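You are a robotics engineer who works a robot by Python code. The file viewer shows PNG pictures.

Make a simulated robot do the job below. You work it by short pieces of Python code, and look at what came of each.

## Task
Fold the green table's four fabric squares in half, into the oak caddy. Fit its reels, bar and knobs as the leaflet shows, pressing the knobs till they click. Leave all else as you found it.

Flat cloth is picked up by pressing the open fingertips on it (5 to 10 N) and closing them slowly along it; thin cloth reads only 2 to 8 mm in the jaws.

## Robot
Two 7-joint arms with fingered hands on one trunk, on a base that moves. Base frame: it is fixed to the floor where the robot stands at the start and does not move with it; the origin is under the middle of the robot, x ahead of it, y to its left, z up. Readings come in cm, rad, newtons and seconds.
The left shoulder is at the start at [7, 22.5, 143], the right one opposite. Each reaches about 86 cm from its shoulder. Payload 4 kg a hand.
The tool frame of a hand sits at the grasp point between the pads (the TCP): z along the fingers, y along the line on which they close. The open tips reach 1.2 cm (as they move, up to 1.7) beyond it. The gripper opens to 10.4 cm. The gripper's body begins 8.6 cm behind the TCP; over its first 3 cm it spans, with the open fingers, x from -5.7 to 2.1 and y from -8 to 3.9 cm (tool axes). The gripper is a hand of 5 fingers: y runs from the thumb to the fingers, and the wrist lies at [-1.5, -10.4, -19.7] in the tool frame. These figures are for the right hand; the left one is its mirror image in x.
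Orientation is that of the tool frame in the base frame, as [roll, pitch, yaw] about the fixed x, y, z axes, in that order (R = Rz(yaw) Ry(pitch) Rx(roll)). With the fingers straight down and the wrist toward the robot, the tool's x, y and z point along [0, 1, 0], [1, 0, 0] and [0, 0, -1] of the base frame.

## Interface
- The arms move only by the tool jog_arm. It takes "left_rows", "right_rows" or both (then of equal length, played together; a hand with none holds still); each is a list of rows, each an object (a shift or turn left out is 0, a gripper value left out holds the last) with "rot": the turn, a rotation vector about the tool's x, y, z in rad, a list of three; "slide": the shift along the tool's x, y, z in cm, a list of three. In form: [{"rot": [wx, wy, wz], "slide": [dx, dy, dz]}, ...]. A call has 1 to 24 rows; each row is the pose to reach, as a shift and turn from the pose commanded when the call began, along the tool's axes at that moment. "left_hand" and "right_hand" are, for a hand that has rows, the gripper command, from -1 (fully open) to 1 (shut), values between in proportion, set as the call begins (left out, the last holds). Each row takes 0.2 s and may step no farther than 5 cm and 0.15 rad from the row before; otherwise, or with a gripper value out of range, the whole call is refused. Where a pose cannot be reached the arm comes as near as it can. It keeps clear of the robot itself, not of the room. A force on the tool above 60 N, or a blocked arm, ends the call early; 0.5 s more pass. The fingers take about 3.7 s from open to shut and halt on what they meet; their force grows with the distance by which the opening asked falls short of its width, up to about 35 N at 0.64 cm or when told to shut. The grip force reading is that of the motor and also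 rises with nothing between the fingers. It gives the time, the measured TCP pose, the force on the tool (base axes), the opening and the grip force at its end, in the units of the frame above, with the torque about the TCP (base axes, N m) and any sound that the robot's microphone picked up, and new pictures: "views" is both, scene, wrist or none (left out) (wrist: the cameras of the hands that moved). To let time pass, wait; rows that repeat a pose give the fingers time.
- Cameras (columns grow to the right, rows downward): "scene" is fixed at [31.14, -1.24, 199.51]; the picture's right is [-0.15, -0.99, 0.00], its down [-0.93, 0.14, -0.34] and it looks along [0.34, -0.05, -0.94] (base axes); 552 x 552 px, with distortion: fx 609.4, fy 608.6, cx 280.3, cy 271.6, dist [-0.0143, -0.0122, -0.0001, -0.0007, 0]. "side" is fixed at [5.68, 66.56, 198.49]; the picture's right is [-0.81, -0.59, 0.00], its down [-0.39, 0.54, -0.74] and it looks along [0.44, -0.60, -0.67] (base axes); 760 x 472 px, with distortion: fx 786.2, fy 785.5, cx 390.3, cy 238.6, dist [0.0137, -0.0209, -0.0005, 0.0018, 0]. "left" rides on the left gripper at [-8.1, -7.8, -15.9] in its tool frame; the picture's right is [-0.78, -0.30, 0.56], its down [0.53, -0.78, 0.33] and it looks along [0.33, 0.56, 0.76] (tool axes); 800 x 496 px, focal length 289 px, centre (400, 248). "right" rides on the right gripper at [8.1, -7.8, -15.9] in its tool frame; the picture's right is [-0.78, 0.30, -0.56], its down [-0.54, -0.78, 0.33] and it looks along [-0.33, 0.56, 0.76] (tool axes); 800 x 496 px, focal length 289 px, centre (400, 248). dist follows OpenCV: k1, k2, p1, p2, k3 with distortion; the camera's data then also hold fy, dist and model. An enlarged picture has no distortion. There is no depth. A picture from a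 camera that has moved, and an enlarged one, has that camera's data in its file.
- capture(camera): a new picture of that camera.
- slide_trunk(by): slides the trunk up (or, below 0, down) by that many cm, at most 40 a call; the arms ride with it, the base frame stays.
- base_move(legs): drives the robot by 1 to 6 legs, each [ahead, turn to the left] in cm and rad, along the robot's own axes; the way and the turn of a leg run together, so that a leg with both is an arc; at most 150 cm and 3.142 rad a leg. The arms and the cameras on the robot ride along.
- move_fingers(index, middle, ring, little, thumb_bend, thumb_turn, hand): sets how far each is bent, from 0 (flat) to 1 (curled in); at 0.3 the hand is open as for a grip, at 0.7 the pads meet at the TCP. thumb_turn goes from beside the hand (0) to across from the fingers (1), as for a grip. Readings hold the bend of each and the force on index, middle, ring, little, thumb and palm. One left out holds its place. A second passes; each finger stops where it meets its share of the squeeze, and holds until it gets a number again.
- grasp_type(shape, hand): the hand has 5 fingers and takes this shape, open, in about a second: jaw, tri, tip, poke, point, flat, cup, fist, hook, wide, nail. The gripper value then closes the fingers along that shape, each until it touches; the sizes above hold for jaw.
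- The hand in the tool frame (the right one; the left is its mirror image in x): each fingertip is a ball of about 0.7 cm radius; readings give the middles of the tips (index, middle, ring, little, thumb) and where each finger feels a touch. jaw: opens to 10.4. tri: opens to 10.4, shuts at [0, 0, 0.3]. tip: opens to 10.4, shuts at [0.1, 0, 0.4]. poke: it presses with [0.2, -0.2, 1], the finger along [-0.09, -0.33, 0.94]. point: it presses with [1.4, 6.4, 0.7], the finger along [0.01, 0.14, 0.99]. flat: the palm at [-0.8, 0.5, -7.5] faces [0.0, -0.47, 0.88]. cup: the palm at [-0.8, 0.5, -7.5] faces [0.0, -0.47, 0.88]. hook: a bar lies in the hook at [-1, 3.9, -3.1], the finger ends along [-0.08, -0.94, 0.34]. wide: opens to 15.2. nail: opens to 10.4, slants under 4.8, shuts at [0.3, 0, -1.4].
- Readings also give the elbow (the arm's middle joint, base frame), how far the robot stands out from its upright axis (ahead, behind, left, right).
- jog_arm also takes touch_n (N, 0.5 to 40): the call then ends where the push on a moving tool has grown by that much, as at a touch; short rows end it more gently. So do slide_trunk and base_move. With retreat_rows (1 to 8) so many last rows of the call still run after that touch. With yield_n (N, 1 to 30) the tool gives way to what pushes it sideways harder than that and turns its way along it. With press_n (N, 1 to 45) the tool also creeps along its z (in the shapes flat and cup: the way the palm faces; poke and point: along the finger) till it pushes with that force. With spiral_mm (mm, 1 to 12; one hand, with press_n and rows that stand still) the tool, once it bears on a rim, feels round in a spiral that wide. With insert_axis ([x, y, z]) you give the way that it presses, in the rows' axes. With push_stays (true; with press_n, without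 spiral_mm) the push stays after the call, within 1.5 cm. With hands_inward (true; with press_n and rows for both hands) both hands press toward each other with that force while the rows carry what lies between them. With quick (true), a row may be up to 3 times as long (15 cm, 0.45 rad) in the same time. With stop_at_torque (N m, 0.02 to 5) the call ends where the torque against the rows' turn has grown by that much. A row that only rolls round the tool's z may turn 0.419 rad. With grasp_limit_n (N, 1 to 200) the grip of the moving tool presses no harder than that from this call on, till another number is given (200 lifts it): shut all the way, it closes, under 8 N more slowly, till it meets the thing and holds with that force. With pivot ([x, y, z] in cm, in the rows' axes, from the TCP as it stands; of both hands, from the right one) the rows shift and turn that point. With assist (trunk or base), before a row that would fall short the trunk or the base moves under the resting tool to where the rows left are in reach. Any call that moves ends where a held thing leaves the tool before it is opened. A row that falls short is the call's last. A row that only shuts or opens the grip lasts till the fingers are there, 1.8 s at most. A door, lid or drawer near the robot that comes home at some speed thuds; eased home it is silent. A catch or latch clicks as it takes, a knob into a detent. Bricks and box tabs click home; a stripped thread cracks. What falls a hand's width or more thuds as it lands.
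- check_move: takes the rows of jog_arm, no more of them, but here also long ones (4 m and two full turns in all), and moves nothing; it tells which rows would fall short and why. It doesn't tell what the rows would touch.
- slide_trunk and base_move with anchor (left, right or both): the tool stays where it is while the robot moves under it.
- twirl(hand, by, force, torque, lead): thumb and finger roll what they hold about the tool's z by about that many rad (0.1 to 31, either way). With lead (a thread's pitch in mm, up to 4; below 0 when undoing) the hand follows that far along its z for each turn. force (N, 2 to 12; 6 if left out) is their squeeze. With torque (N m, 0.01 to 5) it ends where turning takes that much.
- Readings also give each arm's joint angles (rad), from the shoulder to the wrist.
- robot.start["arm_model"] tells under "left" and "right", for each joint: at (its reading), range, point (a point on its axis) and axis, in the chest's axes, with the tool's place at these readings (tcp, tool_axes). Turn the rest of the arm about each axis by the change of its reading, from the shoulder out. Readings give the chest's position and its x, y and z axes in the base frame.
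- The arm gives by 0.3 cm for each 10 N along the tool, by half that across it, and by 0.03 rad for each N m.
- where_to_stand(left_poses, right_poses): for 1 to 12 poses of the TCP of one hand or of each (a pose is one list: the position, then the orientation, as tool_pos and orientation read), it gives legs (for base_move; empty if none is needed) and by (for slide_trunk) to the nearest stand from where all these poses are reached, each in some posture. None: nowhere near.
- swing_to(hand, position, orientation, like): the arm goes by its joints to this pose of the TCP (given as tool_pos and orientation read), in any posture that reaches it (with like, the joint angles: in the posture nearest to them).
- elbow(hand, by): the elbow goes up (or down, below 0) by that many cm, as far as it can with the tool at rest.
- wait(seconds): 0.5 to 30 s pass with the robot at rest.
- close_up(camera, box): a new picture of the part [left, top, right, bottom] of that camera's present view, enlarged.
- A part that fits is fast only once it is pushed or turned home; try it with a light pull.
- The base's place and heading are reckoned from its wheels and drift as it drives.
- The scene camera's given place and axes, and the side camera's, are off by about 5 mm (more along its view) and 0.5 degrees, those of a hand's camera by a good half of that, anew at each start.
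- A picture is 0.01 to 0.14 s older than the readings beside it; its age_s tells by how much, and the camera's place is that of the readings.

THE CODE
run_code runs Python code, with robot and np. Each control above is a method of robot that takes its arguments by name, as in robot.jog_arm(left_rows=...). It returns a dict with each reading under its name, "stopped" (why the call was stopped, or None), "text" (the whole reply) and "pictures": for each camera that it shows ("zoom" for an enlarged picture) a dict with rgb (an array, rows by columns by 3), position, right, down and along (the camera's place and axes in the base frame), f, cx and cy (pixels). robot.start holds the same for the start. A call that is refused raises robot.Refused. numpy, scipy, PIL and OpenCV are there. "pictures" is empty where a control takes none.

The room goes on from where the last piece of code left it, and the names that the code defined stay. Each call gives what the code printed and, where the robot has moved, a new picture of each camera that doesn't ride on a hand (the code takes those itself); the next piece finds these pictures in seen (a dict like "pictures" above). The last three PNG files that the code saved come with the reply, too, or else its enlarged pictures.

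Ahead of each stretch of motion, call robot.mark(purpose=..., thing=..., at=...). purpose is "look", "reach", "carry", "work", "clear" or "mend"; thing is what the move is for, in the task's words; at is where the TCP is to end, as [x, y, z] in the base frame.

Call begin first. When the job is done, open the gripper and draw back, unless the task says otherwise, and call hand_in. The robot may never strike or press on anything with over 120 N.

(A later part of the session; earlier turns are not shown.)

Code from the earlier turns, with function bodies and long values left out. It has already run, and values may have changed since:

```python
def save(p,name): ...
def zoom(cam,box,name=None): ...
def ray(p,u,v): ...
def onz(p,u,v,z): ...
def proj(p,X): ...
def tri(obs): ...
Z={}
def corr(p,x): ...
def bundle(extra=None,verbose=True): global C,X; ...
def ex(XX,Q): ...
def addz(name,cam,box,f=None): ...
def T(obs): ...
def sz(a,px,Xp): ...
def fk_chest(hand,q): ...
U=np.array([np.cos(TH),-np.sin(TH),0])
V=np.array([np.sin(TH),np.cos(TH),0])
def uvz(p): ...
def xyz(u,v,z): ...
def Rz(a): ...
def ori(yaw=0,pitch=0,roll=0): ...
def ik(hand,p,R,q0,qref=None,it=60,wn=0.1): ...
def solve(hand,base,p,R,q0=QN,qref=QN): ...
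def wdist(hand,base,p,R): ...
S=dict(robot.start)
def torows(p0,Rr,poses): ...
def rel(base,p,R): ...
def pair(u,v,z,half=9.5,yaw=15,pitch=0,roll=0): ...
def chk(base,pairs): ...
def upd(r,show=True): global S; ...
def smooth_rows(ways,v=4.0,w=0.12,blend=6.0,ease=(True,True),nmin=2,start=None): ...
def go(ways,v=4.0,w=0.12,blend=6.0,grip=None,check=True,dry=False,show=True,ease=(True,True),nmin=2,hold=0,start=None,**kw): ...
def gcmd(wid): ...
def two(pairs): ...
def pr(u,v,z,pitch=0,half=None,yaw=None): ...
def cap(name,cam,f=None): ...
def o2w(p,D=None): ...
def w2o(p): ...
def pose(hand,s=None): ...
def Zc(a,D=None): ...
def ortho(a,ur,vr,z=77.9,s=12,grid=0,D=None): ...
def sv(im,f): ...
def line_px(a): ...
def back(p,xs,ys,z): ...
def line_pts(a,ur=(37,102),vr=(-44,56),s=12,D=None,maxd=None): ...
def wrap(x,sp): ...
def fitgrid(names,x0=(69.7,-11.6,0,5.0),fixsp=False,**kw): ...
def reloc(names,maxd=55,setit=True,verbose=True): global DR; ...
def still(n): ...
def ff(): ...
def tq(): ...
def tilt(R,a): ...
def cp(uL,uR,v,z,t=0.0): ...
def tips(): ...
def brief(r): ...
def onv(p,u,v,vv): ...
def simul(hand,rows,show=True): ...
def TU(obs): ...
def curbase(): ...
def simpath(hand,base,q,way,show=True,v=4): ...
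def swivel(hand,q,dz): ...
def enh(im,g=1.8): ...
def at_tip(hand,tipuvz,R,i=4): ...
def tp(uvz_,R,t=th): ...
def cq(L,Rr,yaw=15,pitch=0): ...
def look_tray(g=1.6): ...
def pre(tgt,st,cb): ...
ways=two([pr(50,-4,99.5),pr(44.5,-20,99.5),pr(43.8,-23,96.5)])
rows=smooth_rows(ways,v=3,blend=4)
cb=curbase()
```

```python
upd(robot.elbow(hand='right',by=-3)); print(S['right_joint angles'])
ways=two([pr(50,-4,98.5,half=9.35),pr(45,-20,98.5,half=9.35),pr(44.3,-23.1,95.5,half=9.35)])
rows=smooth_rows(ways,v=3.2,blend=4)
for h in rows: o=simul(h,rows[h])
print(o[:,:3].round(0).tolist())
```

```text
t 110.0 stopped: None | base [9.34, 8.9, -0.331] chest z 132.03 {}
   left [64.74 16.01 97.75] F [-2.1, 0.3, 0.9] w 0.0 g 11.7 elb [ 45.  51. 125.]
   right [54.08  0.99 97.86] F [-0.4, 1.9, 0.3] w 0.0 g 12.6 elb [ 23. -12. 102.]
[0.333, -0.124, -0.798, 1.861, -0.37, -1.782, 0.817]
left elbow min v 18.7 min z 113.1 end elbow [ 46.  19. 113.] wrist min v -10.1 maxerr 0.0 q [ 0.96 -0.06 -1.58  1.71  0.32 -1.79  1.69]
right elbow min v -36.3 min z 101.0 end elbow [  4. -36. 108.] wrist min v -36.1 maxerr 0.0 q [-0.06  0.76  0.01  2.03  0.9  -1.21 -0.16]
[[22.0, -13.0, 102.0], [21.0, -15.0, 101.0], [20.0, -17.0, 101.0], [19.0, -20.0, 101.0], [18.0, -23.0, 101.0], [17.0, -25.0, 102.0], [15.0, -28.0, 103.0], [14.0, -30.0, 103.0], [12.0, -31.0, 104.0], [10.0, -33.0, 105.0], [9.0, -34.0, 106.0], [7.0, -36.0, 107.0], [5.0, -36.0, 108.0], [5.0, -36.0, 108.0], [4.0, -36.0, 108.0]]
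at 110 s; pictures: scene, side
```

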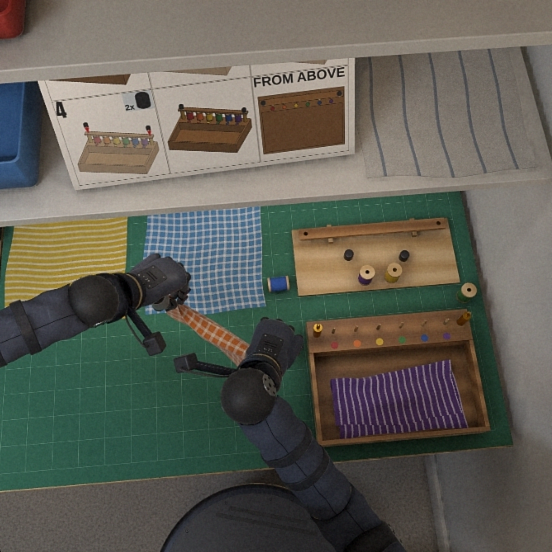

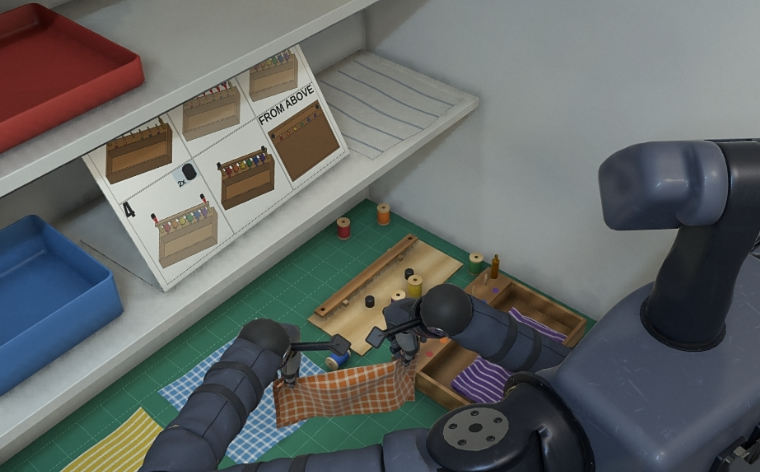

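```python
ways=two([pr(50.5,-4,98.5,half=9.35),pr(48,-21.5,98,half=9.35)])
rows=smooth_rows(ways,v=3.2,blend=6)
for h in rows: o=simul(h,rows[h])
go(ways,v=3.2,blend=6); print(S['right_joint angles'])
addz('t3','left',[380,20,760,390]); addz('t4','right',[60,50,440,400])
sv(enh(Z['t3']['rgb'],1.4),'a.png'); sv(enh(Z['t4']['rgb'],1.4),'b.png')
addz('t','scene',[320,340,490,460]); sv(enh(Z['t']['rgb'],1.5),'c.png')
```

```text
left elbow min v 20.8 min z 114.7 end elbow [ 48.  21. 115.] wrist min v -8.5 maxerr 0.0 q [ 1.02  0.02 -1.52  1.76  0.38 -1.77  1.63]
right elbow min v -36.2 min z 101.0 end elbow [  9. -36. 107.] wrist min v -34.5 maxerr 0.0 q [ 0.12  0.71 -0.09  2.    0.85 -1.31 -0.1 ]
t 114.5 stopped: None | base [9.35, 8.9, -0.331] chest z 132.15 {'the right forearm leant on something, up to 40 N': '', 'hardest press of base, trunk or arm so far': '38 N'}
   left [ 48.09 -12.08  97.93] F [0.1, 3.1, -0.6] w 0.0 g 12.0 elb [ 48.  20. 114.]
   right [ 48.33 -30.19  98.11] F [-0.4, 0.2, 0.5] w 0.0 g 12.0 elb [  8. -40. 111.]
[0.154, 0.871, -0.227, 2.005, 0.909, -1.171, 0.023]
at 115 s; hardest press of base, trunk or arm so far: 38 N; pictures: scene, side, a.png, b.png, c.png
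```

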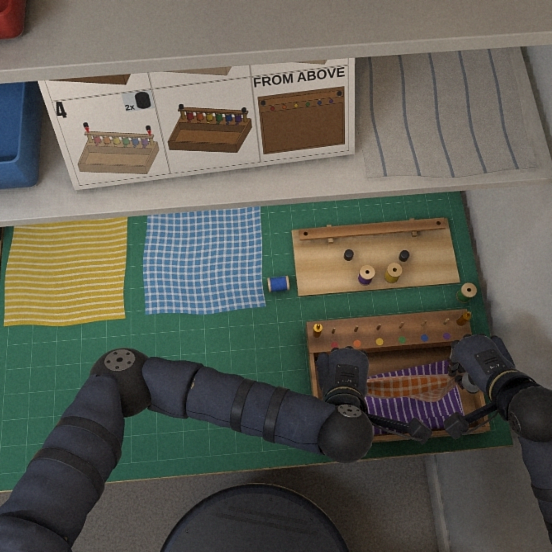

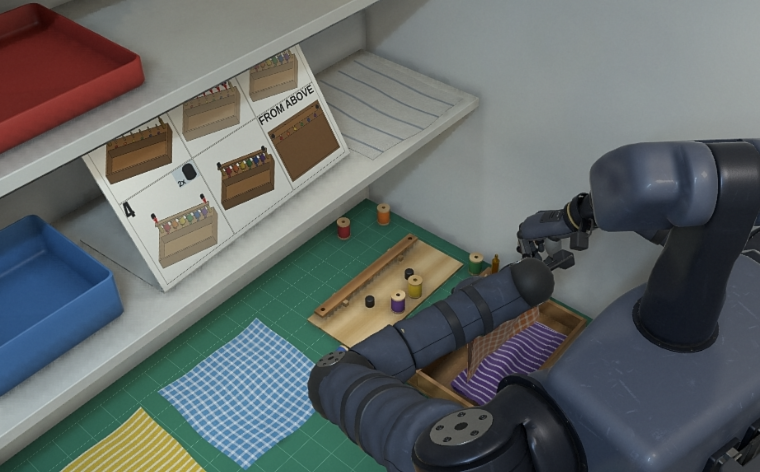

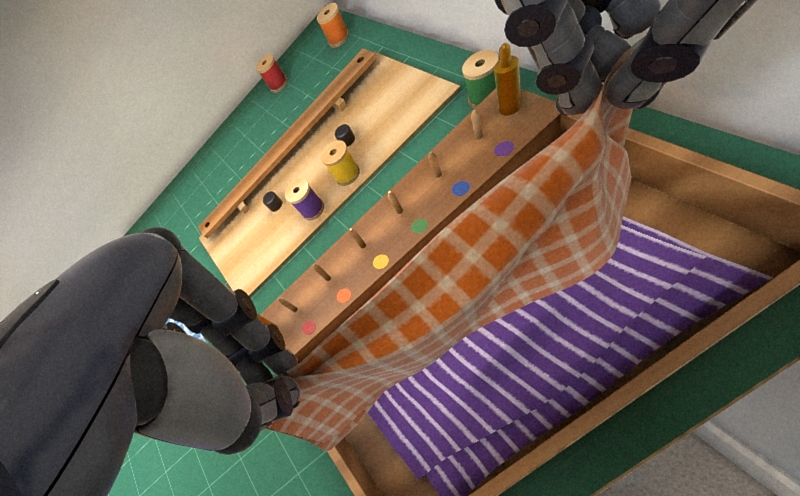

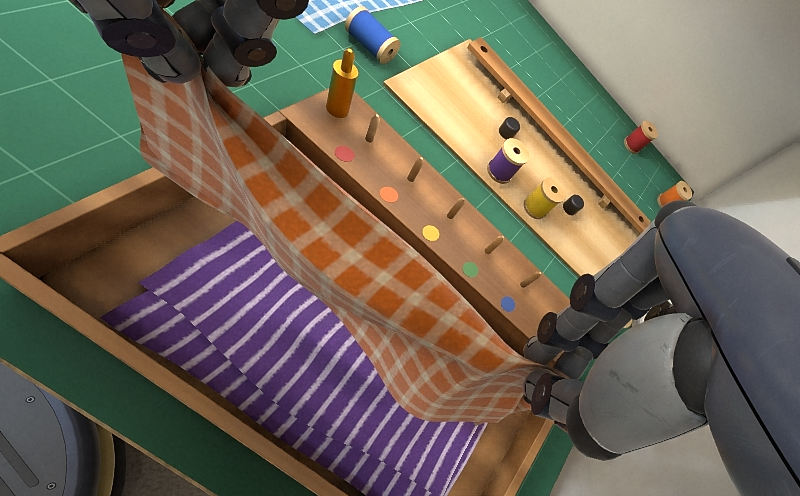

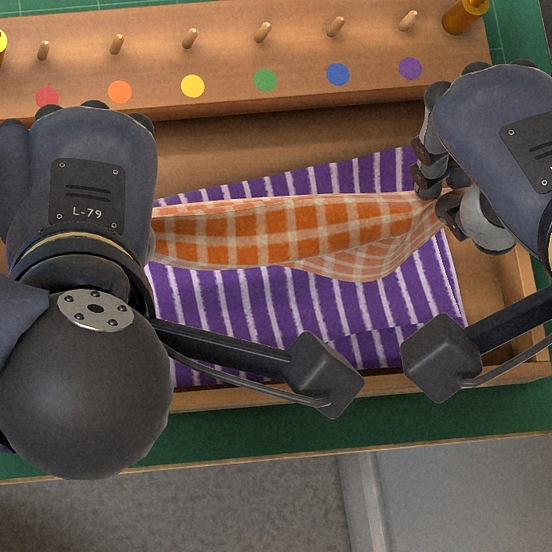

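```python
robot.mark(purpose='mend',thing='right elbow clear of the wall',at=S['right_tool_pos'])
r=upd(robot.elbow(hand='right',by=-8)); print(r['text'])
```

```text
t 115.4 stopped: stopped (right hand): the arm was blocked; the commanded pose is now the measured one | base [9.33, 8.9, -0.333] chest z 132.08 {'right hand out of reach, approached as far as the arm can': 'row 1', 'the right forearm leant on something, up to 35 N': '', 'hardest press of base, trunk or arm so far': '38 N', 'stops so far': 1}
   left [ 47.82 -12.29  98.01] F [-0.1, 1.3, -1.6] w 0.0 g 11.9 elb [ 48.  20. 114.]
   right [ 48.04 -30.47  98.18] F [-0.2, -0.3, 0.4] w 0.0 g 11.5 elb [  8. -40. 111.]
time_s: 115.4
left_tool_pos: [46.99, -15.77, 98.01]
left_orientation: [3.14, 0.005, 1.286]
left_wrist_force: [-0.1, 1.3, -1.6]
left_ft_torque: [-0.38, -0.08, -0.18]
left_gripper_width: 0.0
left_grasp_force: 11.9
left_shape: jaw
left_bend: [0.7, 0.71, 0.72, 0.72, 0.68, 1.0]
left_finger forces: [0.0, 0.1, 0.0, 0.0, 0.0, 0.0]
left_fingertips: [[-0.5, 0.49, 0.5], [0.98, 0.38, 0.37], [2.76, 0.02, -0.01], [4.29, 0.15, -1.13], [-0.08, -0.95, 0.28]]
left_joint angles: [1.004, 0.005, -1.515, 1.745, 0.361, -1.778, 1.616]
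left_elbow: [49.0, 16.8, 114.4]
right_tool_pos: [45.89, -33.92, 98.18]
right_orientation: [3.14, 0.007, 1.703]
right_wrist_force: [-0.2, -0.3, 0.4]
right_ft_torque: [0.12, -0.01, 0.06]
right_gripper_width: 0.0
right_grasp_force: 11.5
right_shape: jaw
right_bend: [0.71, 0.72, 0.72, 0.72, 0.63, 1.0]
right_finger forces: [0.1, 0.1, 0.1, 0.1, 0.1, 0.1]
right_fingertips: [[0.76, -0.13, 0.3], [-0.97, -0.17, 0.4], [-2.67, 0.03, -0.01], [-4.18, 0.24, -1.21], [0.03, -1.46, 0.22]]
right_joint angles: [0.152, 0.866, -0.216, 2.007, 0.906, -1.182, 0.017]
right_elbow: [5.3, -40.1, 110.9]
right hand out of reach, approached as far as the arm can: row 1
the right forearm leant on something, up to 35 N
trunk travel left (down, up): [-81.6, 12.4]
robot x, y, heading: [9.33, 8.9, -0.333]
stands out: [54.0, 27.0, 31.0, 55.0]
chest position: [9.46, 9.2, 132.08]
chest axes: [[0.9451, -0.3267, -0.0001], [0.3267, 0.9451, -0.0047], [0.0017, 0.0044, 1.0]]
hardest press of base, trunk or arm so far: 38 N
stops so far: 1
stopped (right hand): the arm was blocked; the commanded pose is now the measured one
at 115 s; hardest press of base, trunk or arm so far: 38 N; pictures: scene, side
```

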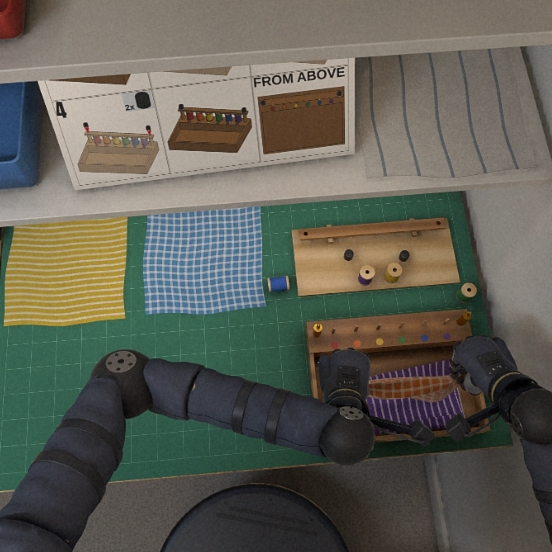

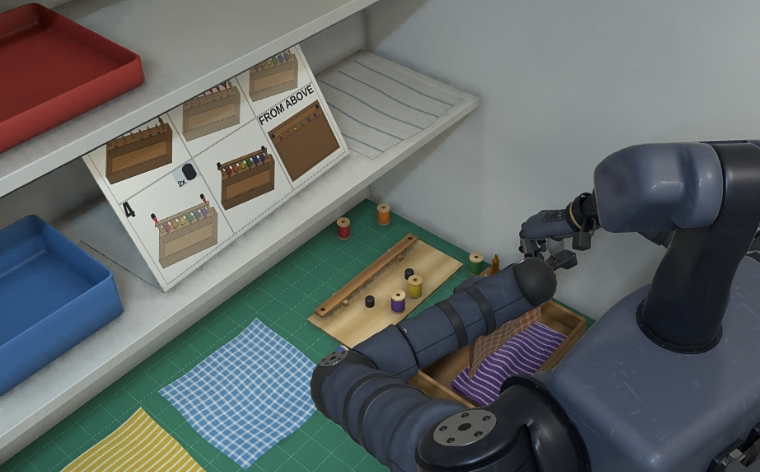

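```python
r=upd(robot.elbow(hand='right',by=-8)); print(S['right_joint angles'],S['chest axes'])
```

```text
t 117.4 stopped: None | base [9.34, 8.9, -0.331] chest z 132.11 {'the right forearm leant on something, up to 20 N': '', 'hardest press of base, trunk or arm so far': '38 N', 'stops so far': 1}
   left [ 47.77 -12.59  97.91] F [-3.2, 0.3, 0.9] w 0.0 g 11.8 elb [ 48.  20. 114.]
   right [ 48.   -30.87  98.17] F [-1.2, -0.1, 0.5] w 0.0 g 11.5 elb [ 11. -30. 103.]
[0.124, 0.454, 0.099, 2.005, 0.721, -1.506, -0.291] [[0.9454, -0.3258, -0.0001], [0.3258, 0.9454, -0.0006], [0.0003, 0.0005, 1.0]]
at 117 s; hardest press of base, trunk or arm so far: 38 N; pictures: scene, side
```

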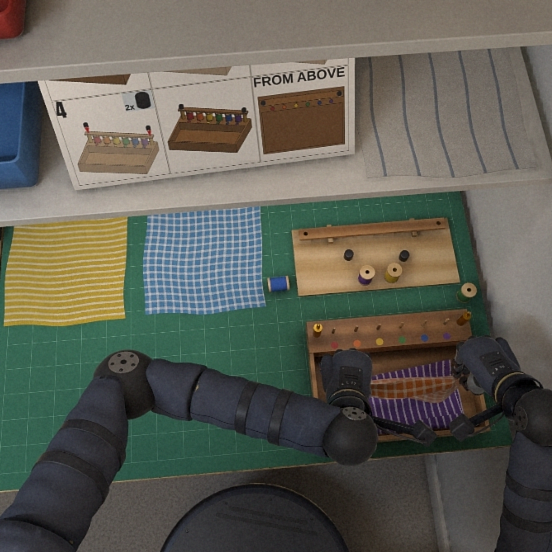

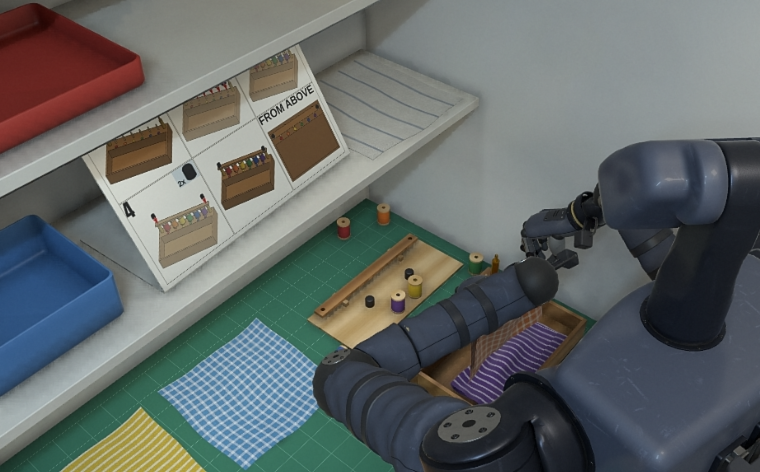

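```python
cap('t1','left'); cap('t2','right'); reloc(['t1','t2'])
addz('t3','left',[380,20,760,390]); addz('t4','right',[60,50,440,400]); addz('t','side',[430,290,590,410])
sv(enh(Z['t3']['rgb'],1.4),'a.png'); sv(enh(Z['t4']['rgb'],1.4),'b.png'); sv(enh(Z['t']['rgb'],1.6),'c.png')
```

```text
reloc ['t1', 't2'] 3221 3480 D [-0.091  0.101  0.004] inl 0.81 change at caddy [ 0.06 -0.02]
at 118 s; hardest press of base, trunk or arm so far: 38 N; pictures: a.png, b.png, c.png
```

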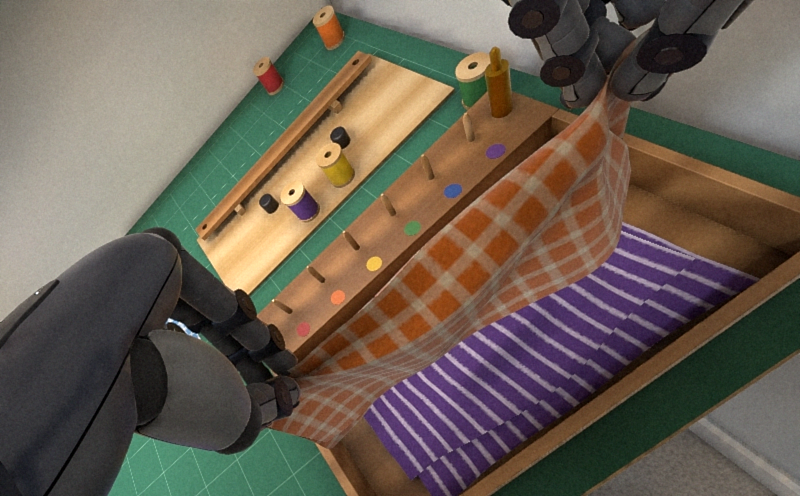

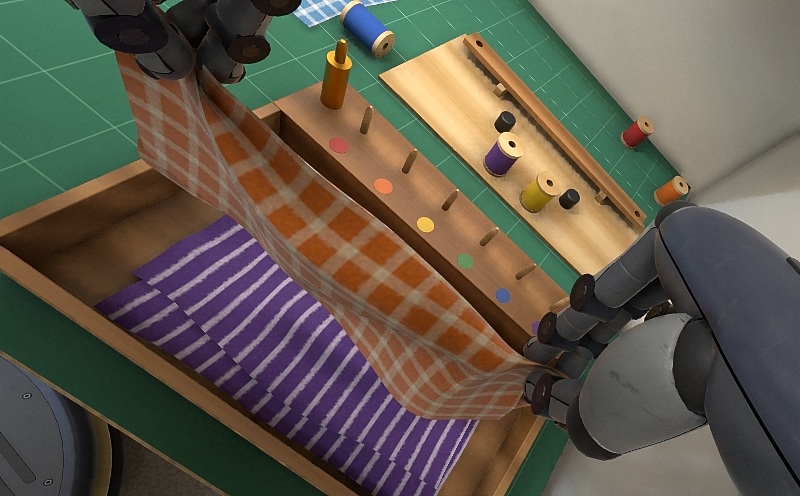

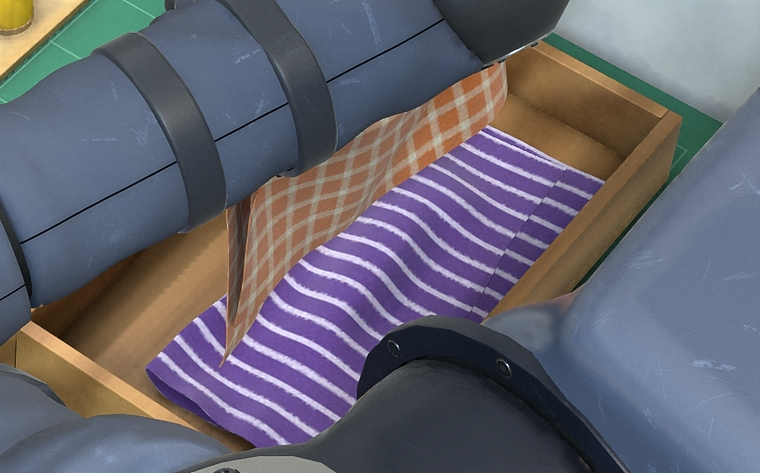

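```python
print('nearL',TU([('t3',331,449),('t4',140,158)]),TU([('t3',331,449),('t4',140,158),('t',232,325)]))
def onuv(a,px,py,u=None,v=None):
    o,d=ray(Zc(a),px,py)
    t=(u-o@U)/(d@U) if u is not None else (v-o@V)/(d@V)
    return uvz(o+d*t).round(1)
print('farL',onuv('t',221,368,v=-9.3),onuv('t',232,325,v=-9.3))
print('flare',TU([('t3',612,255),('t4',430,420)]),'mid',TU([('t3',480,330),('t4',290,278)]))
```

```text
nearL (array([46.4, -9.6, 87.2]), [0.02, 0.02]) (array([ 46.4, -10. ,  88.2]), [0.28, 0.24, 0.48])
farL [46.8 -9.3 86. ] [46.5 -9.3 89.3]
flare (array([ 45.5, -30.7,  85.1]), [0.12, 0.12]) mid (array([ 43.7, -20.9,  96.5]), [0.15, 0.15])
at 118 s; hardest press of base, trunk or arm so far: 38 N; pictures: none, as the robot has not moved
```

```python
def safe(ways,lim=-33.5,**kw):
    rows=smooth_rows(ways,**{k:v for k,v in kw.items() if k in('v','w','blend')})
    if 'right' in rows:
        o=simul('right',rows['right'])
        if o[:,1].min()<lim: raise Exception('elbow near wall')
    return go(ways,**kw)
robot.mark(purpose='carry',thing='orange fabric square',at=xyz(51,-23,83.6).tolist())
ways=two([cq((43.5,-13.6,93.0),(43.7,-32.2,93.0),12),cq((43.9,-13.6,90.2),(44.2,-32.2,90.6),12),cq((50.5,-13.6,83.7),(51.8,-32.2,83.8),12)])
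safe(ways,v=1.5,blend=1.2); look_tray(1.4)
```

```text
right elbow min v -29.6 min z 101.6 end elbow [ 12. -26. 102.] wrist min v -35.8 maxerr 0.0 q [ 0.13  0.34  0.02  1.56  0.66 -1.13 -0.55]
t 121.8 stopped: None | base [9.34, 8.9, -0.331] chest z 132.09 {'hardest press of base, trunk or arm so far': '38 N', 'stops so far': 1}
   left [ 50.61 -13.3   83.82] F [-2.0, -2.2, -0.3] w 0.0 g 11.5 elb [ 44.  20. 109.]
   right [ 51.82 -32.22  83.75] F [-2.0, 3.4, 2.0] w 0.0 g 12.2 elb [ 12. -27. 102.]
at 122 s; hardest press of base, trunk or arm so far: 38 N; pictures: scene, side, a.png, b.png, c.png
```

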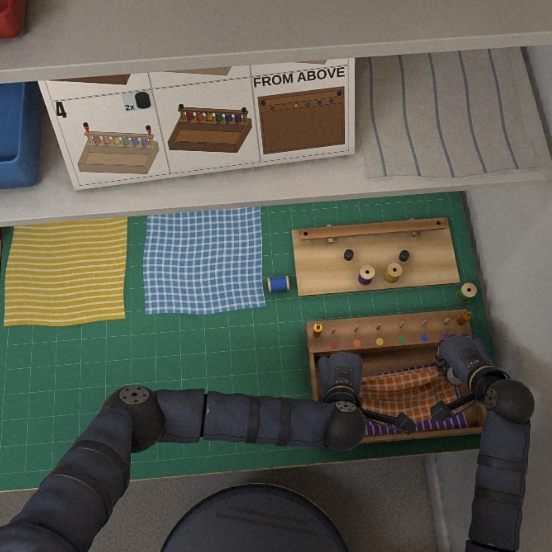

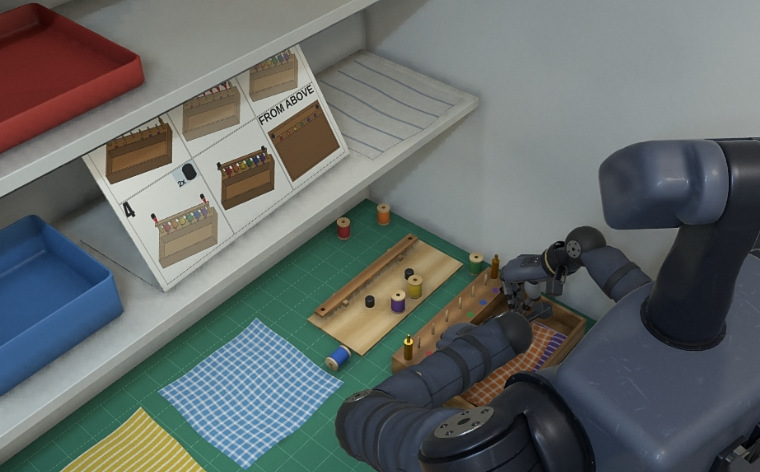

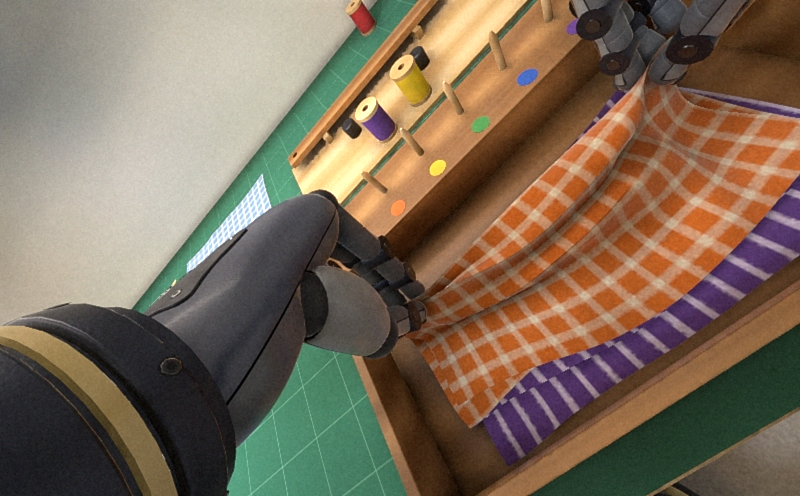

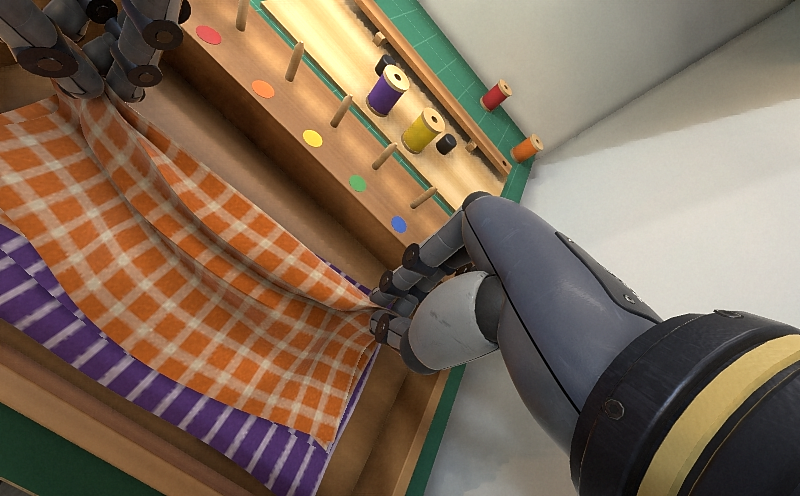

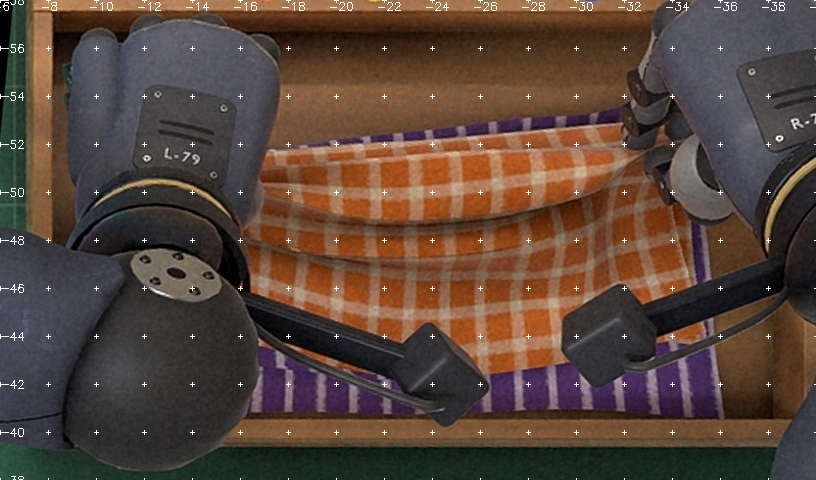

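```python
robot.mark(purpose='work',thing='orange fabric square',at=xyz(55,-23,84.2).tolist())
ways=two([cq((51.2,-13.5,83.5),(52.2,-32.1,83.6),12,0),cq((52.6,-13.5,83.7),(53.3,-32.1,83.9),12,5),cq((55.0,-13.5,84.1),(55.3,-32.1,84.2),12,12),cq((54.8,-13.5,88),(55,-32.1,88),12,8)])
safe(ways,v=0.7,blend=0.5,grip=gcmd(2.1)); look_tray(1.4)
```

```text
right elbow min v -26.7 min z 101.3 end elbow [ 13. -27. 102.] wrist min v -36.5 maxerr 0.0 q [ 0.16  0.34  0.05  1.6   0.73 -1.09 -0.57]
t 125.1 stopped: None | base [9.34, 8.9, -0.331] chest z 132.04 {'hardest press of base, trunk or arm so far': '38 N', 'stops so far': 1}
   left [ 54.93 -13.37  87.88] F [-1.0, 1.3, -1.2] w 2.22 g 0.1 elb [ 46.  21. 111.]
   right [ 55.02 -32.19  88.04] F [-0.7, 0.3, -0.5] w 2.09 g 0.0 elb [ 13. -27. 102.]
at 125 s; hardest press of base, trunk or arm so far: 38 N; pictures: scene, side, a.png, b.png, c.png
```

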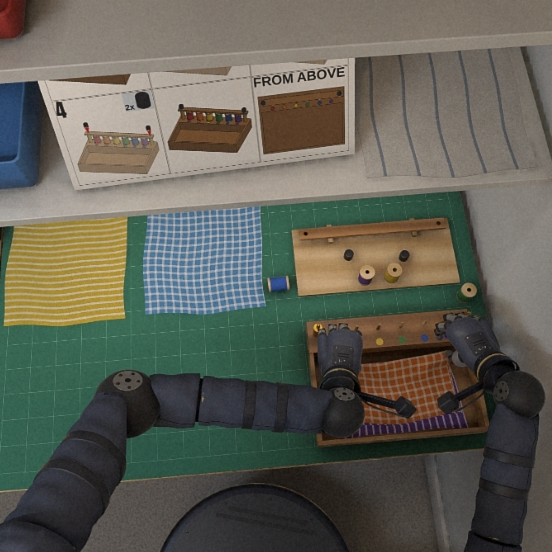

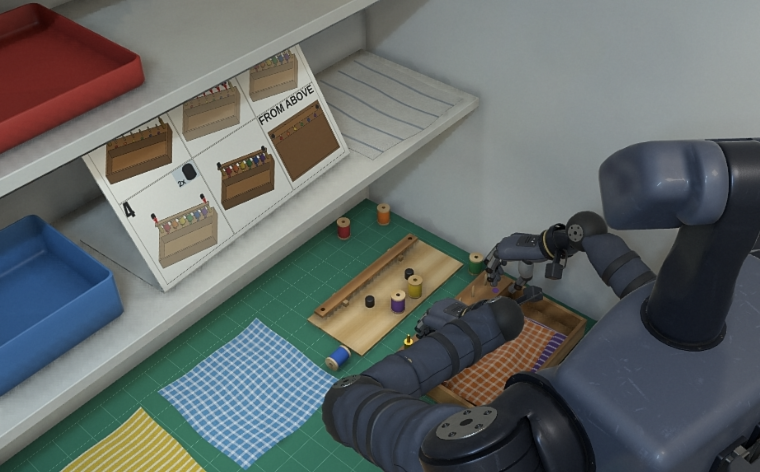

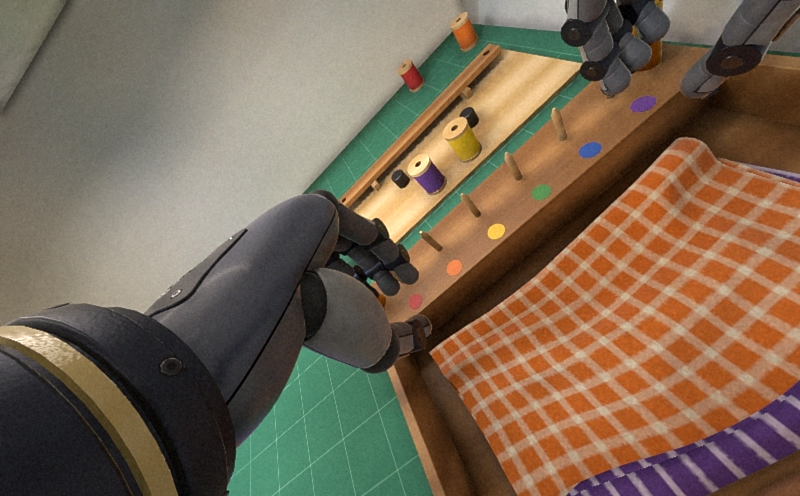

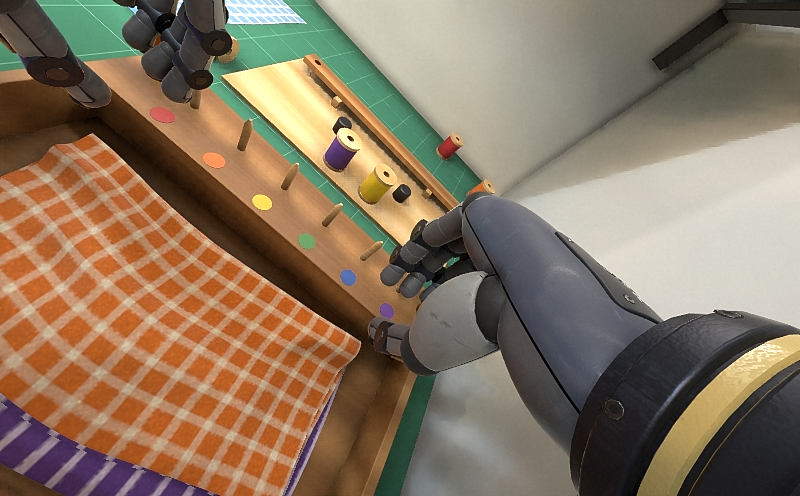

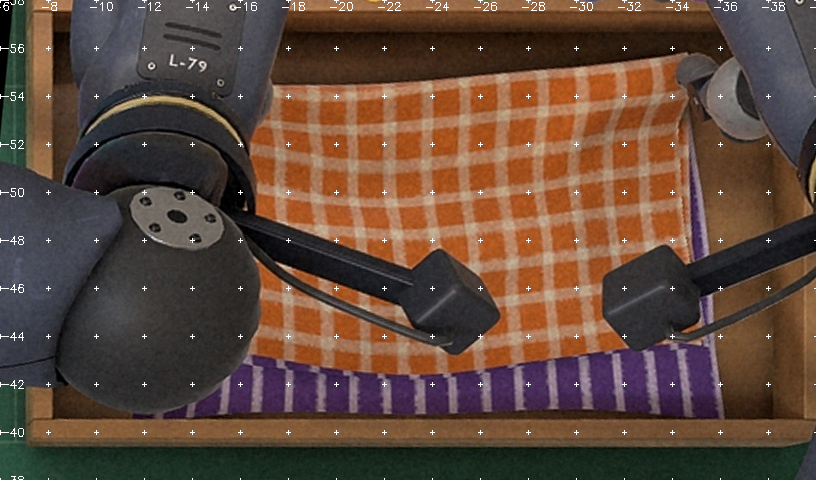

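```python
HALF,YAW=9.9,7
def arc(b,l,a):
    h=np.radians(b[2]); ch=l if abs(a)<1e-6 else 2*l/a*np.sin(a/2)
    return (b[0]+ch*np.cos(h+a/2),b[1]+ch*np.sin(h+a/2),b[2]+np.degrees(a),b[3])
cb=curbase(); print(np.round(cb,1))
for l,a,cz in[(6.3,0.40,122),(5,0.45,121)]:
    st=arc(cb,l,a); st=(*st[:3],cz); print('stand',np.round(st,1))
    for i,h in enumerate(('left','right')):
        t=pre(pr(71,12.9,87)[i],st,cb)
        q,_=simpath(h,cb,np.array(S[h+'_joint angles']),[pr(56,-21,96)[i],t]); print('   pre',uvz(t[0]).round(0))
        q,_=simpath(h,st,q,[pr(82,12.9,79)[i]]); 
        q,_=simpath(h,st,q,[pr(81,14,88)[i],pr(72,14,91)[i],pr(63,12,91)[i]])
        q,_=simpath(h,cb,q,[pr(54,-23,99)[i],pr(55,-23,92)[i],pr(47,-23,85)[i]])
```

```text
[  9.2   8.8 -18.8 132. ]
stand [ 15.4   8.    4.2 122. ]
l from [ 55. -13.  88.] elb minv 21.5 minz 112.0 end [ 50.  37. 118.] err 0.0 q4 1.45 1.7 q2min 0.02 q6 -1.58 q [ 1.08  0.52 -1.4   1.69  0.61 -1.15  1.  ]
   pre [66.  0. 97.]
l from [71. 23. 87.] elb minv 41.5 minz 107.0 end [ 46.  42. 107.] err 0.0 q4 0.97 1.64 q2min 0.22 q6 -1.12 q [ 1.08  0.22 -1.41  0.97  0.73 -0.79  0.71]
l from [82. 23. 79.] elb minv 42.3 minz 107.0 end [ 41.  53. 110.] err 0.0 q4 1.02 2.04 q2min 0.24 q6 -1.35 q [ 1.1   0.63 -1.41  2.04  0.59 -1.35  1.16]
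l from [ 58.   2. 101.] elb minv 19.7 minz 110.0 end [ 43.  20. 110.] err 0.0 q4 1.45 2.02 q2min -0.05 q6 -1.68 q [ 0.82 -0.05 -1.65  1.45  0.19 -1.56  1.75]
r from [ 55. -32.  88.] elb minv -27.1 minz 101.0 end [ 21. -17. 101.] err 0.0 q4 1.63 1.88 q2min 0.02 q6 -1.54 q [ 0.3   0.02 -0.25  1.88 -0.07 -1.54  0.26]
   pre [ 58. -18.  97.]
r from [71.  3. 87.] elb minv -10.9 minz 91.0 end [ 43. -10.  94.] err 0.0 q4 1.27 1.83 q2min 0.02 q6 -1.51 q [ 0.52  0.02 -0.22  1.27 -0.02 -1.15  0.24]
r from [82.  3. 79.] elb minv -11.9 minz 90.0 end [ 33. -12.  90.] err 0.0 q4 1.31 2.21 q2min 0.0 q6 -1.76 q [ 0.18  0.04 -0.3   2.21 -0.11 -1.76  0.28]
r from [ 50. -16. 101.] elb minv -28.0 minz 100.0 end [  8. -25. 101.] err 0.0 q4 1.71 2.2 q2min 0.06 q6 -1.74 q [-0.02  0.33  0.13  1.75  0.63 -1.17 -0.48]
stand [ 14.1   8.3   7.  121. ]
l from [ 55. -13.  88.] elb minv 21.5 minz 112.0 end [ 51.  34. 119.] err 0.0 q4 1.45 1.64 q2min 0.02 q6 -1.57 q [ 1.11  0.43 -1.39  1.6   0.65 -1.14  0.94]
   pre [66. -3. 98.]
l from [71. 23. 87.] elb minv 39.3 minz 107.0 end [ 45.  39. 107.] err 0.0 q4 0.81 1.55 q2min 0.09 q6 -1.12 q [ 1.11  0.09 -1.4   0.81  0.79 -0.77  0.6 ]
l from [82. 23. 79.] elb minv 40.2 minz 107.0 end [ 39.  53. 109.] err 0.0 q4 0.87 1.96 q2min 0.12 q6 -1.34 q [ 1.13  0.54 -1.4   1.96  0.63 -1.34  1.11]
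l from [ 59.  -1. 102.] elb minv 19.6 minz 110.0 end [ 43.  20. 110.] err 0.0 q4 1.45 1.95 q2min -0.05 q6 -1.66 q [ 0.82 -0.05 -1.66  1.45  0.19 -1.56  1.75]
r from [ 55. -32.  88.] elb minv -27.1 minz 101.0 end [ 21. -19. 101.] err 0.0 q4 1.63 1.89 q2min 0.06 q6 -1.57 q [ 0.32  0.06 -0.2   1.89 -0.04 -1.57  0.26]
   pre [ 58. -21.  98.]
r from [71.  3. 87.] elb minv -10.9 minz 90.0 end [ 43. -10.  94.] err 0.0 q4 1.29 1.85 q2min 0.06 q6 -1.54 q [ 0.53  0.06 -0.17  1.29 -0.   -1.17  0.23]
r from [82.  3. 79.] elb minv -11.8 minz 89.0 end [ 33. -12.  89.] err 0.0 q4 1.33 2.22 q2min 0.04 q6 -1.79 q [ 0.21  0.07 -0.24  2.22 -0.08 -1.79  0.28]
r from [ 50. -19. 102.] elb minv -27.9 minz 100.0 end [  8. -25. 101.] err 0.0 q4 1.7 2.21 q2min 0.1 q6 -1.76 q [-0.03  0.34  0.13  1.75  0.63 -1.17 -0.48]
at 125 s; hardest press of base, trunk or arm so far: 38 N; pictures: none, as the robot has not moved
```

```python
for l,a,cz in[(9,0.33,132),(9,0.25,132),(9,0.33,128)]:
    st=arc(cb,l,a); st=(*st[:3],cz); print('stand',np.round(st,1))
    for i,h in enumerate(('left','right')):
        t=pre(pr(74,12.9,88)[i],st,cb)
        q,_=simpath(h,cb,np.array(S[h+'_joint angles']),[pr(57,-20,95)[i],t]); print('   pre',uvz(t[0]).round(0))
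        q,_=simpath(h,st,q,[pr(82,12.9,79)[i]]); 
        q,_=simpath(h,st,q,[pr(81,14,88)[i],pr(74,14,91)[i],pr(64,12,98)[i]])
        q,_=simpath(h,cb,q,[pr(54,-23,99)[i],pr(55,-23,92)[i],pr(47,-23,85)[i]])
```

```text
stand [ 18.    7.3   0.1 132. ]
l from [ 55. -13.  88.] elb minv 21.6 minz 112.0 end [ 48.  39. 116.] err 0.0 q4 1.45 1.64 q2min 0.03 q6 -1.54 q [ 0.97  0.57 -1.49  1.58  0.48 -0.96  1.1 ]
   pre [67.  5. 88.]
l from [74. 23. 88.] elb minv 40.3 minz 113.0 end [ 49.  40. 113.] err 0.0 q4 0.89 1.52 q2min 0.27 q6 -0.93 q [ 0.95  0.27 -1.53  0.89  0.61 -0.6   0.89]
l from [82. 23. 79.] elb minv 41.4 minz 114.0 end [ 44.  54. 119.] err 0.0 q4 0.96 2.12 q2min 0.31 q6 -1.31 q [ 1.05  0.75 -1.47  2.12  0.5  -1.31  1.26]
l from [57.  7. 98.] elb minv 19.6 minz 110.0 end [ 43.  20. 110.] err 0.0 q4 1.45 2.1 q2min -0.05 q6 -1.68 q [ 0.83 -0.05 -1.66  1.45  0.2  -1.56  1.76]
r from [ 55. -32.  88.] elb minv -26.8 minz 101.0 end [ 20. -14. 101.] err 0.0 q4 1.62 1.73 q2min -0.07 q6 -1.36 q [ 0.24 -0.07 -0.27  1.62 -0.14 -1.24  0.22]
   pre [ 60. -14.  88.]
r from [74.  3. 88.] elb minv -9.9 minz 101.0 end [ 43.  -9. 104.] err 0.0 q4 0.99 1.56 q2min -0.08 q6 -1.2 q [ 0.48 -0.08 -0.23  0.99 -0.12 -0.84  0.25]
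r from [82.  3. 79.] elb minv -10.0 minz 99.0 end [ 31. -10.  99.] err 0.0 q4 1.05 2.16 q2min -0.09 q6 -1.63 q [ 0.09 -0.07 -0.34  2.16 -0.21 -1.63  0.19]
r from [ 50. -12.  98.] elb minv -26.3 minz 99.0 end [  9. -23. 100.] err 0.0 q4 1.71 2.16 q2min -0.05 q6 -1.63 q [-0.01  0.27  0.19  1.75  0.6  -1.21 -0.54]
stand [ 17.9   7.   -4.4 132. ]
l from [ 55. -13.  88.] elb minv 21.6 minz 112.0 end [ 47.  43. 117.] err 0.0 q4 1.45 1.7 q2min 0.03 q6 -1.55 q [ 0.95  0.69 -1.48  1.65  0.45 -0.97  1.16]
   pre [67. 10. 88.]
l from [74. 23. 88.] elb minv 41.6 minz 114.0 end [ 50.  42. 114.] err 0.0 q4 1.01 1.59 q2min 0.41 q6 -0.93 q [ 0.93  0.41 -1.51  1.01  0.56 -0.62  0.98]
l from [82. 23. 79.] elb minv 42.7 minz 114.0 end [ 45.  54. 120.] err 0.0 q4 1.08 2.19 q2min 0.44 q6 -1.31 q [ 1.02  0.86 -1.46  2.19  0.48 -1.31  1.3 ]
l from [57. 11. 98.] elb minv 19.6 minz 110.0 end [ 43.  20. 110.] err 0.0 q4 1.45 2.17 q2min -0.05 q6 -1.69 q [ 0.83 -0.05 -1.66  1.45  0.2  -1.56  1.76]
r from [ 55. -32.  88.] elb minv -26.8 minz 101.0 end [ 21. -12. 101.] err 0.0 q4 1.54 1.72 q2min -0.12 q6 -1.36 q [ 0.28 -0.12 -0.33  1.54 -0.16 -1.22  0.22]
   pre [ 62. -10.  88.]
r from [74.  3. 88.] elb minv -9.8 minz 101.0 end [ 43.  -9. 105.] err 0.0 q4 0.85 1.48 q2min -0.15 q6 -1.18 q [ 0.55 -0.15 -0.29  0.85 -0.13 -0.79  0.26]
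r from [82.  3. 79.] elb minv -9.7 minz 100.0 end [ 30. -10. 100.] err 0.0 q4 0.92 2.09 q2min -0.16 q6 -1.62 q [ 0.12 -0.12 -0.41  2.09 -0.22 -1.62  0.18]
r from [52. -8. 98.] elb minv -25.9 minz 100.0 end [  9. -23. 100.] err 0.0 q4 1.7 2.1 q2min -0.1 q6 -1.62 q [-0.01  0.26  0.19  1.75  0.59 -1.22 -0.55]
stand [ 18.    7.3   0.1 128. ]
l from [ 55. -13.  88.] elb minv 21.6 minz 112.0 end [ 49.  40. 117.] err 0.0 q4 1.45 1.69 q2min 0.03 q6 -1.55 q [ 1.02  0.6  -1.45  1.66  0.53 -1.05  1.07]
   pre [67.  5. 92.]
l from [74. 23. 88.] elb minv 42.6 minz 111.0 end [ 49.  43. 111.] err 0.0 q4 1.05 1.61 q2min 0.34 q6 -1.01 q [ 0.98  0.34 -1.48  1.05  0.61 -0.71  0.89]
l from [82. 23. 79.] elb minv 43.4 minz 111.0 end [ 44.  54. 117.] err 0.0 q4 1.11 2.18 q2min 0.37 q6 -1.39 q [ 1.1   0.76 -1.41  2.18  0.59 -1.39  1.23]
l from [ 57.   7. 102.] elb minv 19.5 minz 110.0 end [ 44.  20. 110.] err 0.0 q4 1.45 2.15 q2min -0.05 q6 -1.68 q [ 0.84 -0.05 -1.67  1.45  0.21 -1.56  1.77]
r from [ 55. -32.  88.] elb minv -26.8 minz 101.0 end [ 21. -15. 101.] err 0.0 q4 1.62 1.76 q2min -0.05 q6 -1.39 q [ 0.28 -0.05 -0.29  1.71 -0.12 -1.36  0.23]
   pre [ 60. -14.  92.]
r from [74.  3. 88.] elb minv -10.3 minz 97.0 end [ 42. -10. 100.] err 0.0 q4 1.14 1.66 q2min -0.06 q6 -1.32 q [ 0.47 -0.06 -0.25  1.14 -0.09 -0.98  0.25]
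r from [82.  3. 79.] elb minv -10.0 minz 96.0 end [ 34. -10.  96.] err 0.0 q4 1.19 2.21 q2min -0.08 q6 -1.78 q [ 0.18 -0.07 -0.36  2.21 -0.19 -1.78  0.21]
r from [ 50. -12. 102.] elb minv -26.2 minz 100.0 end [  9. -23. 100.] err 0.0 q4 1.71 2.21 q2min -0.04 q6 -1.77 q [-0.01  0.27  0.19  1.75  0.59 -1.21 -0.54]
at 125 s; hardest press of base, trunk or arm so far: 38 N; pictures: none, as the robot has not moved
```

```python
cb=curbase(); LEG=[9,0.36]; st=arc(cb,*LEG)
tg=pr(72,12.9,93)
robot.mark(purpose='reach',thing='blue fabric square',at=xyz(81.8,12.9,79.2).tolist())
ways=two([pr(55.5,-21,93),(pre(tg[0],st,cb),pre(tg[1],st,cb))])
safe(ways,v=4,grip=gcmd(6.5))
upd(robot.base_move(legs=[LEG]))
cap('t1','left','a.png'); cap('t2','right'); reloc(['t1','t2'])
sv(np.concatenate([ortho(n,(65,97),(-4,28),78.1,14,2) for n in('t1','t2')],1),'b.png')
addz('t','scene',[295,290,505,500],'c.png'); print(S['left_joint angles'],S['right_joint angles'])
```

```text
right elbow min v -26.7 min z 100.3 end elbow [ 19. -15. 100.] wrist min v -35.8 maxerr 0.0 q [ 0.22 -0.04 -0.27  1.83 -0.14 -1.42  0.23]
t 127.3 stopped: None | base [9.34, 8.9, -0.331] chest z 132.12 {'hardest press of base, trunk or arm so far': '38 N', 'stops so far': 1}
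   left [64.65  3.43 92.97] F [-2.2, -0.5, -0.6] w 6.4 g 0.2 elb [ 49.  39. 118.]
   right [ 57.59 -15.08  93.  ] F [-2.4, -0.8, 0.2] w 6.51 g 0.0 elb [ 19. -23. 102.]
t 129.2 stopped: None | base [18.48, 7.46, 0.02] chest z 132.12 {'hardest press of base, trunk or arm so far': '38 N', 'stops so far': 1}
   left [72.16 22.46 92.93] F [-1.4, 0.6, -1.4] w 6.4 g 0.1 elb [ 45.  51. 118.]
   right [72.02  2.69 92.9 ] F [-1.9, -0.6, -0.3] w 6.51 g 0.0 elb [ 39. -18. 102.]
reloc ['t1', 't2'] 4364 4484 D [-0.216  0.06   0.008] inl 0.85 change at caddy [-0.06  0.15]
[1.031, 0.599, -1.468, 1.73, 0.529, -1.087, 1.098] [0.316, 0.202, -0.501, 1.824, 0.023, -1.435, 0.513]
at 129 s; hardest press of base, trunk or arm so far: 38 N; pictures: scene, side, a.png, b.png, c.png
```

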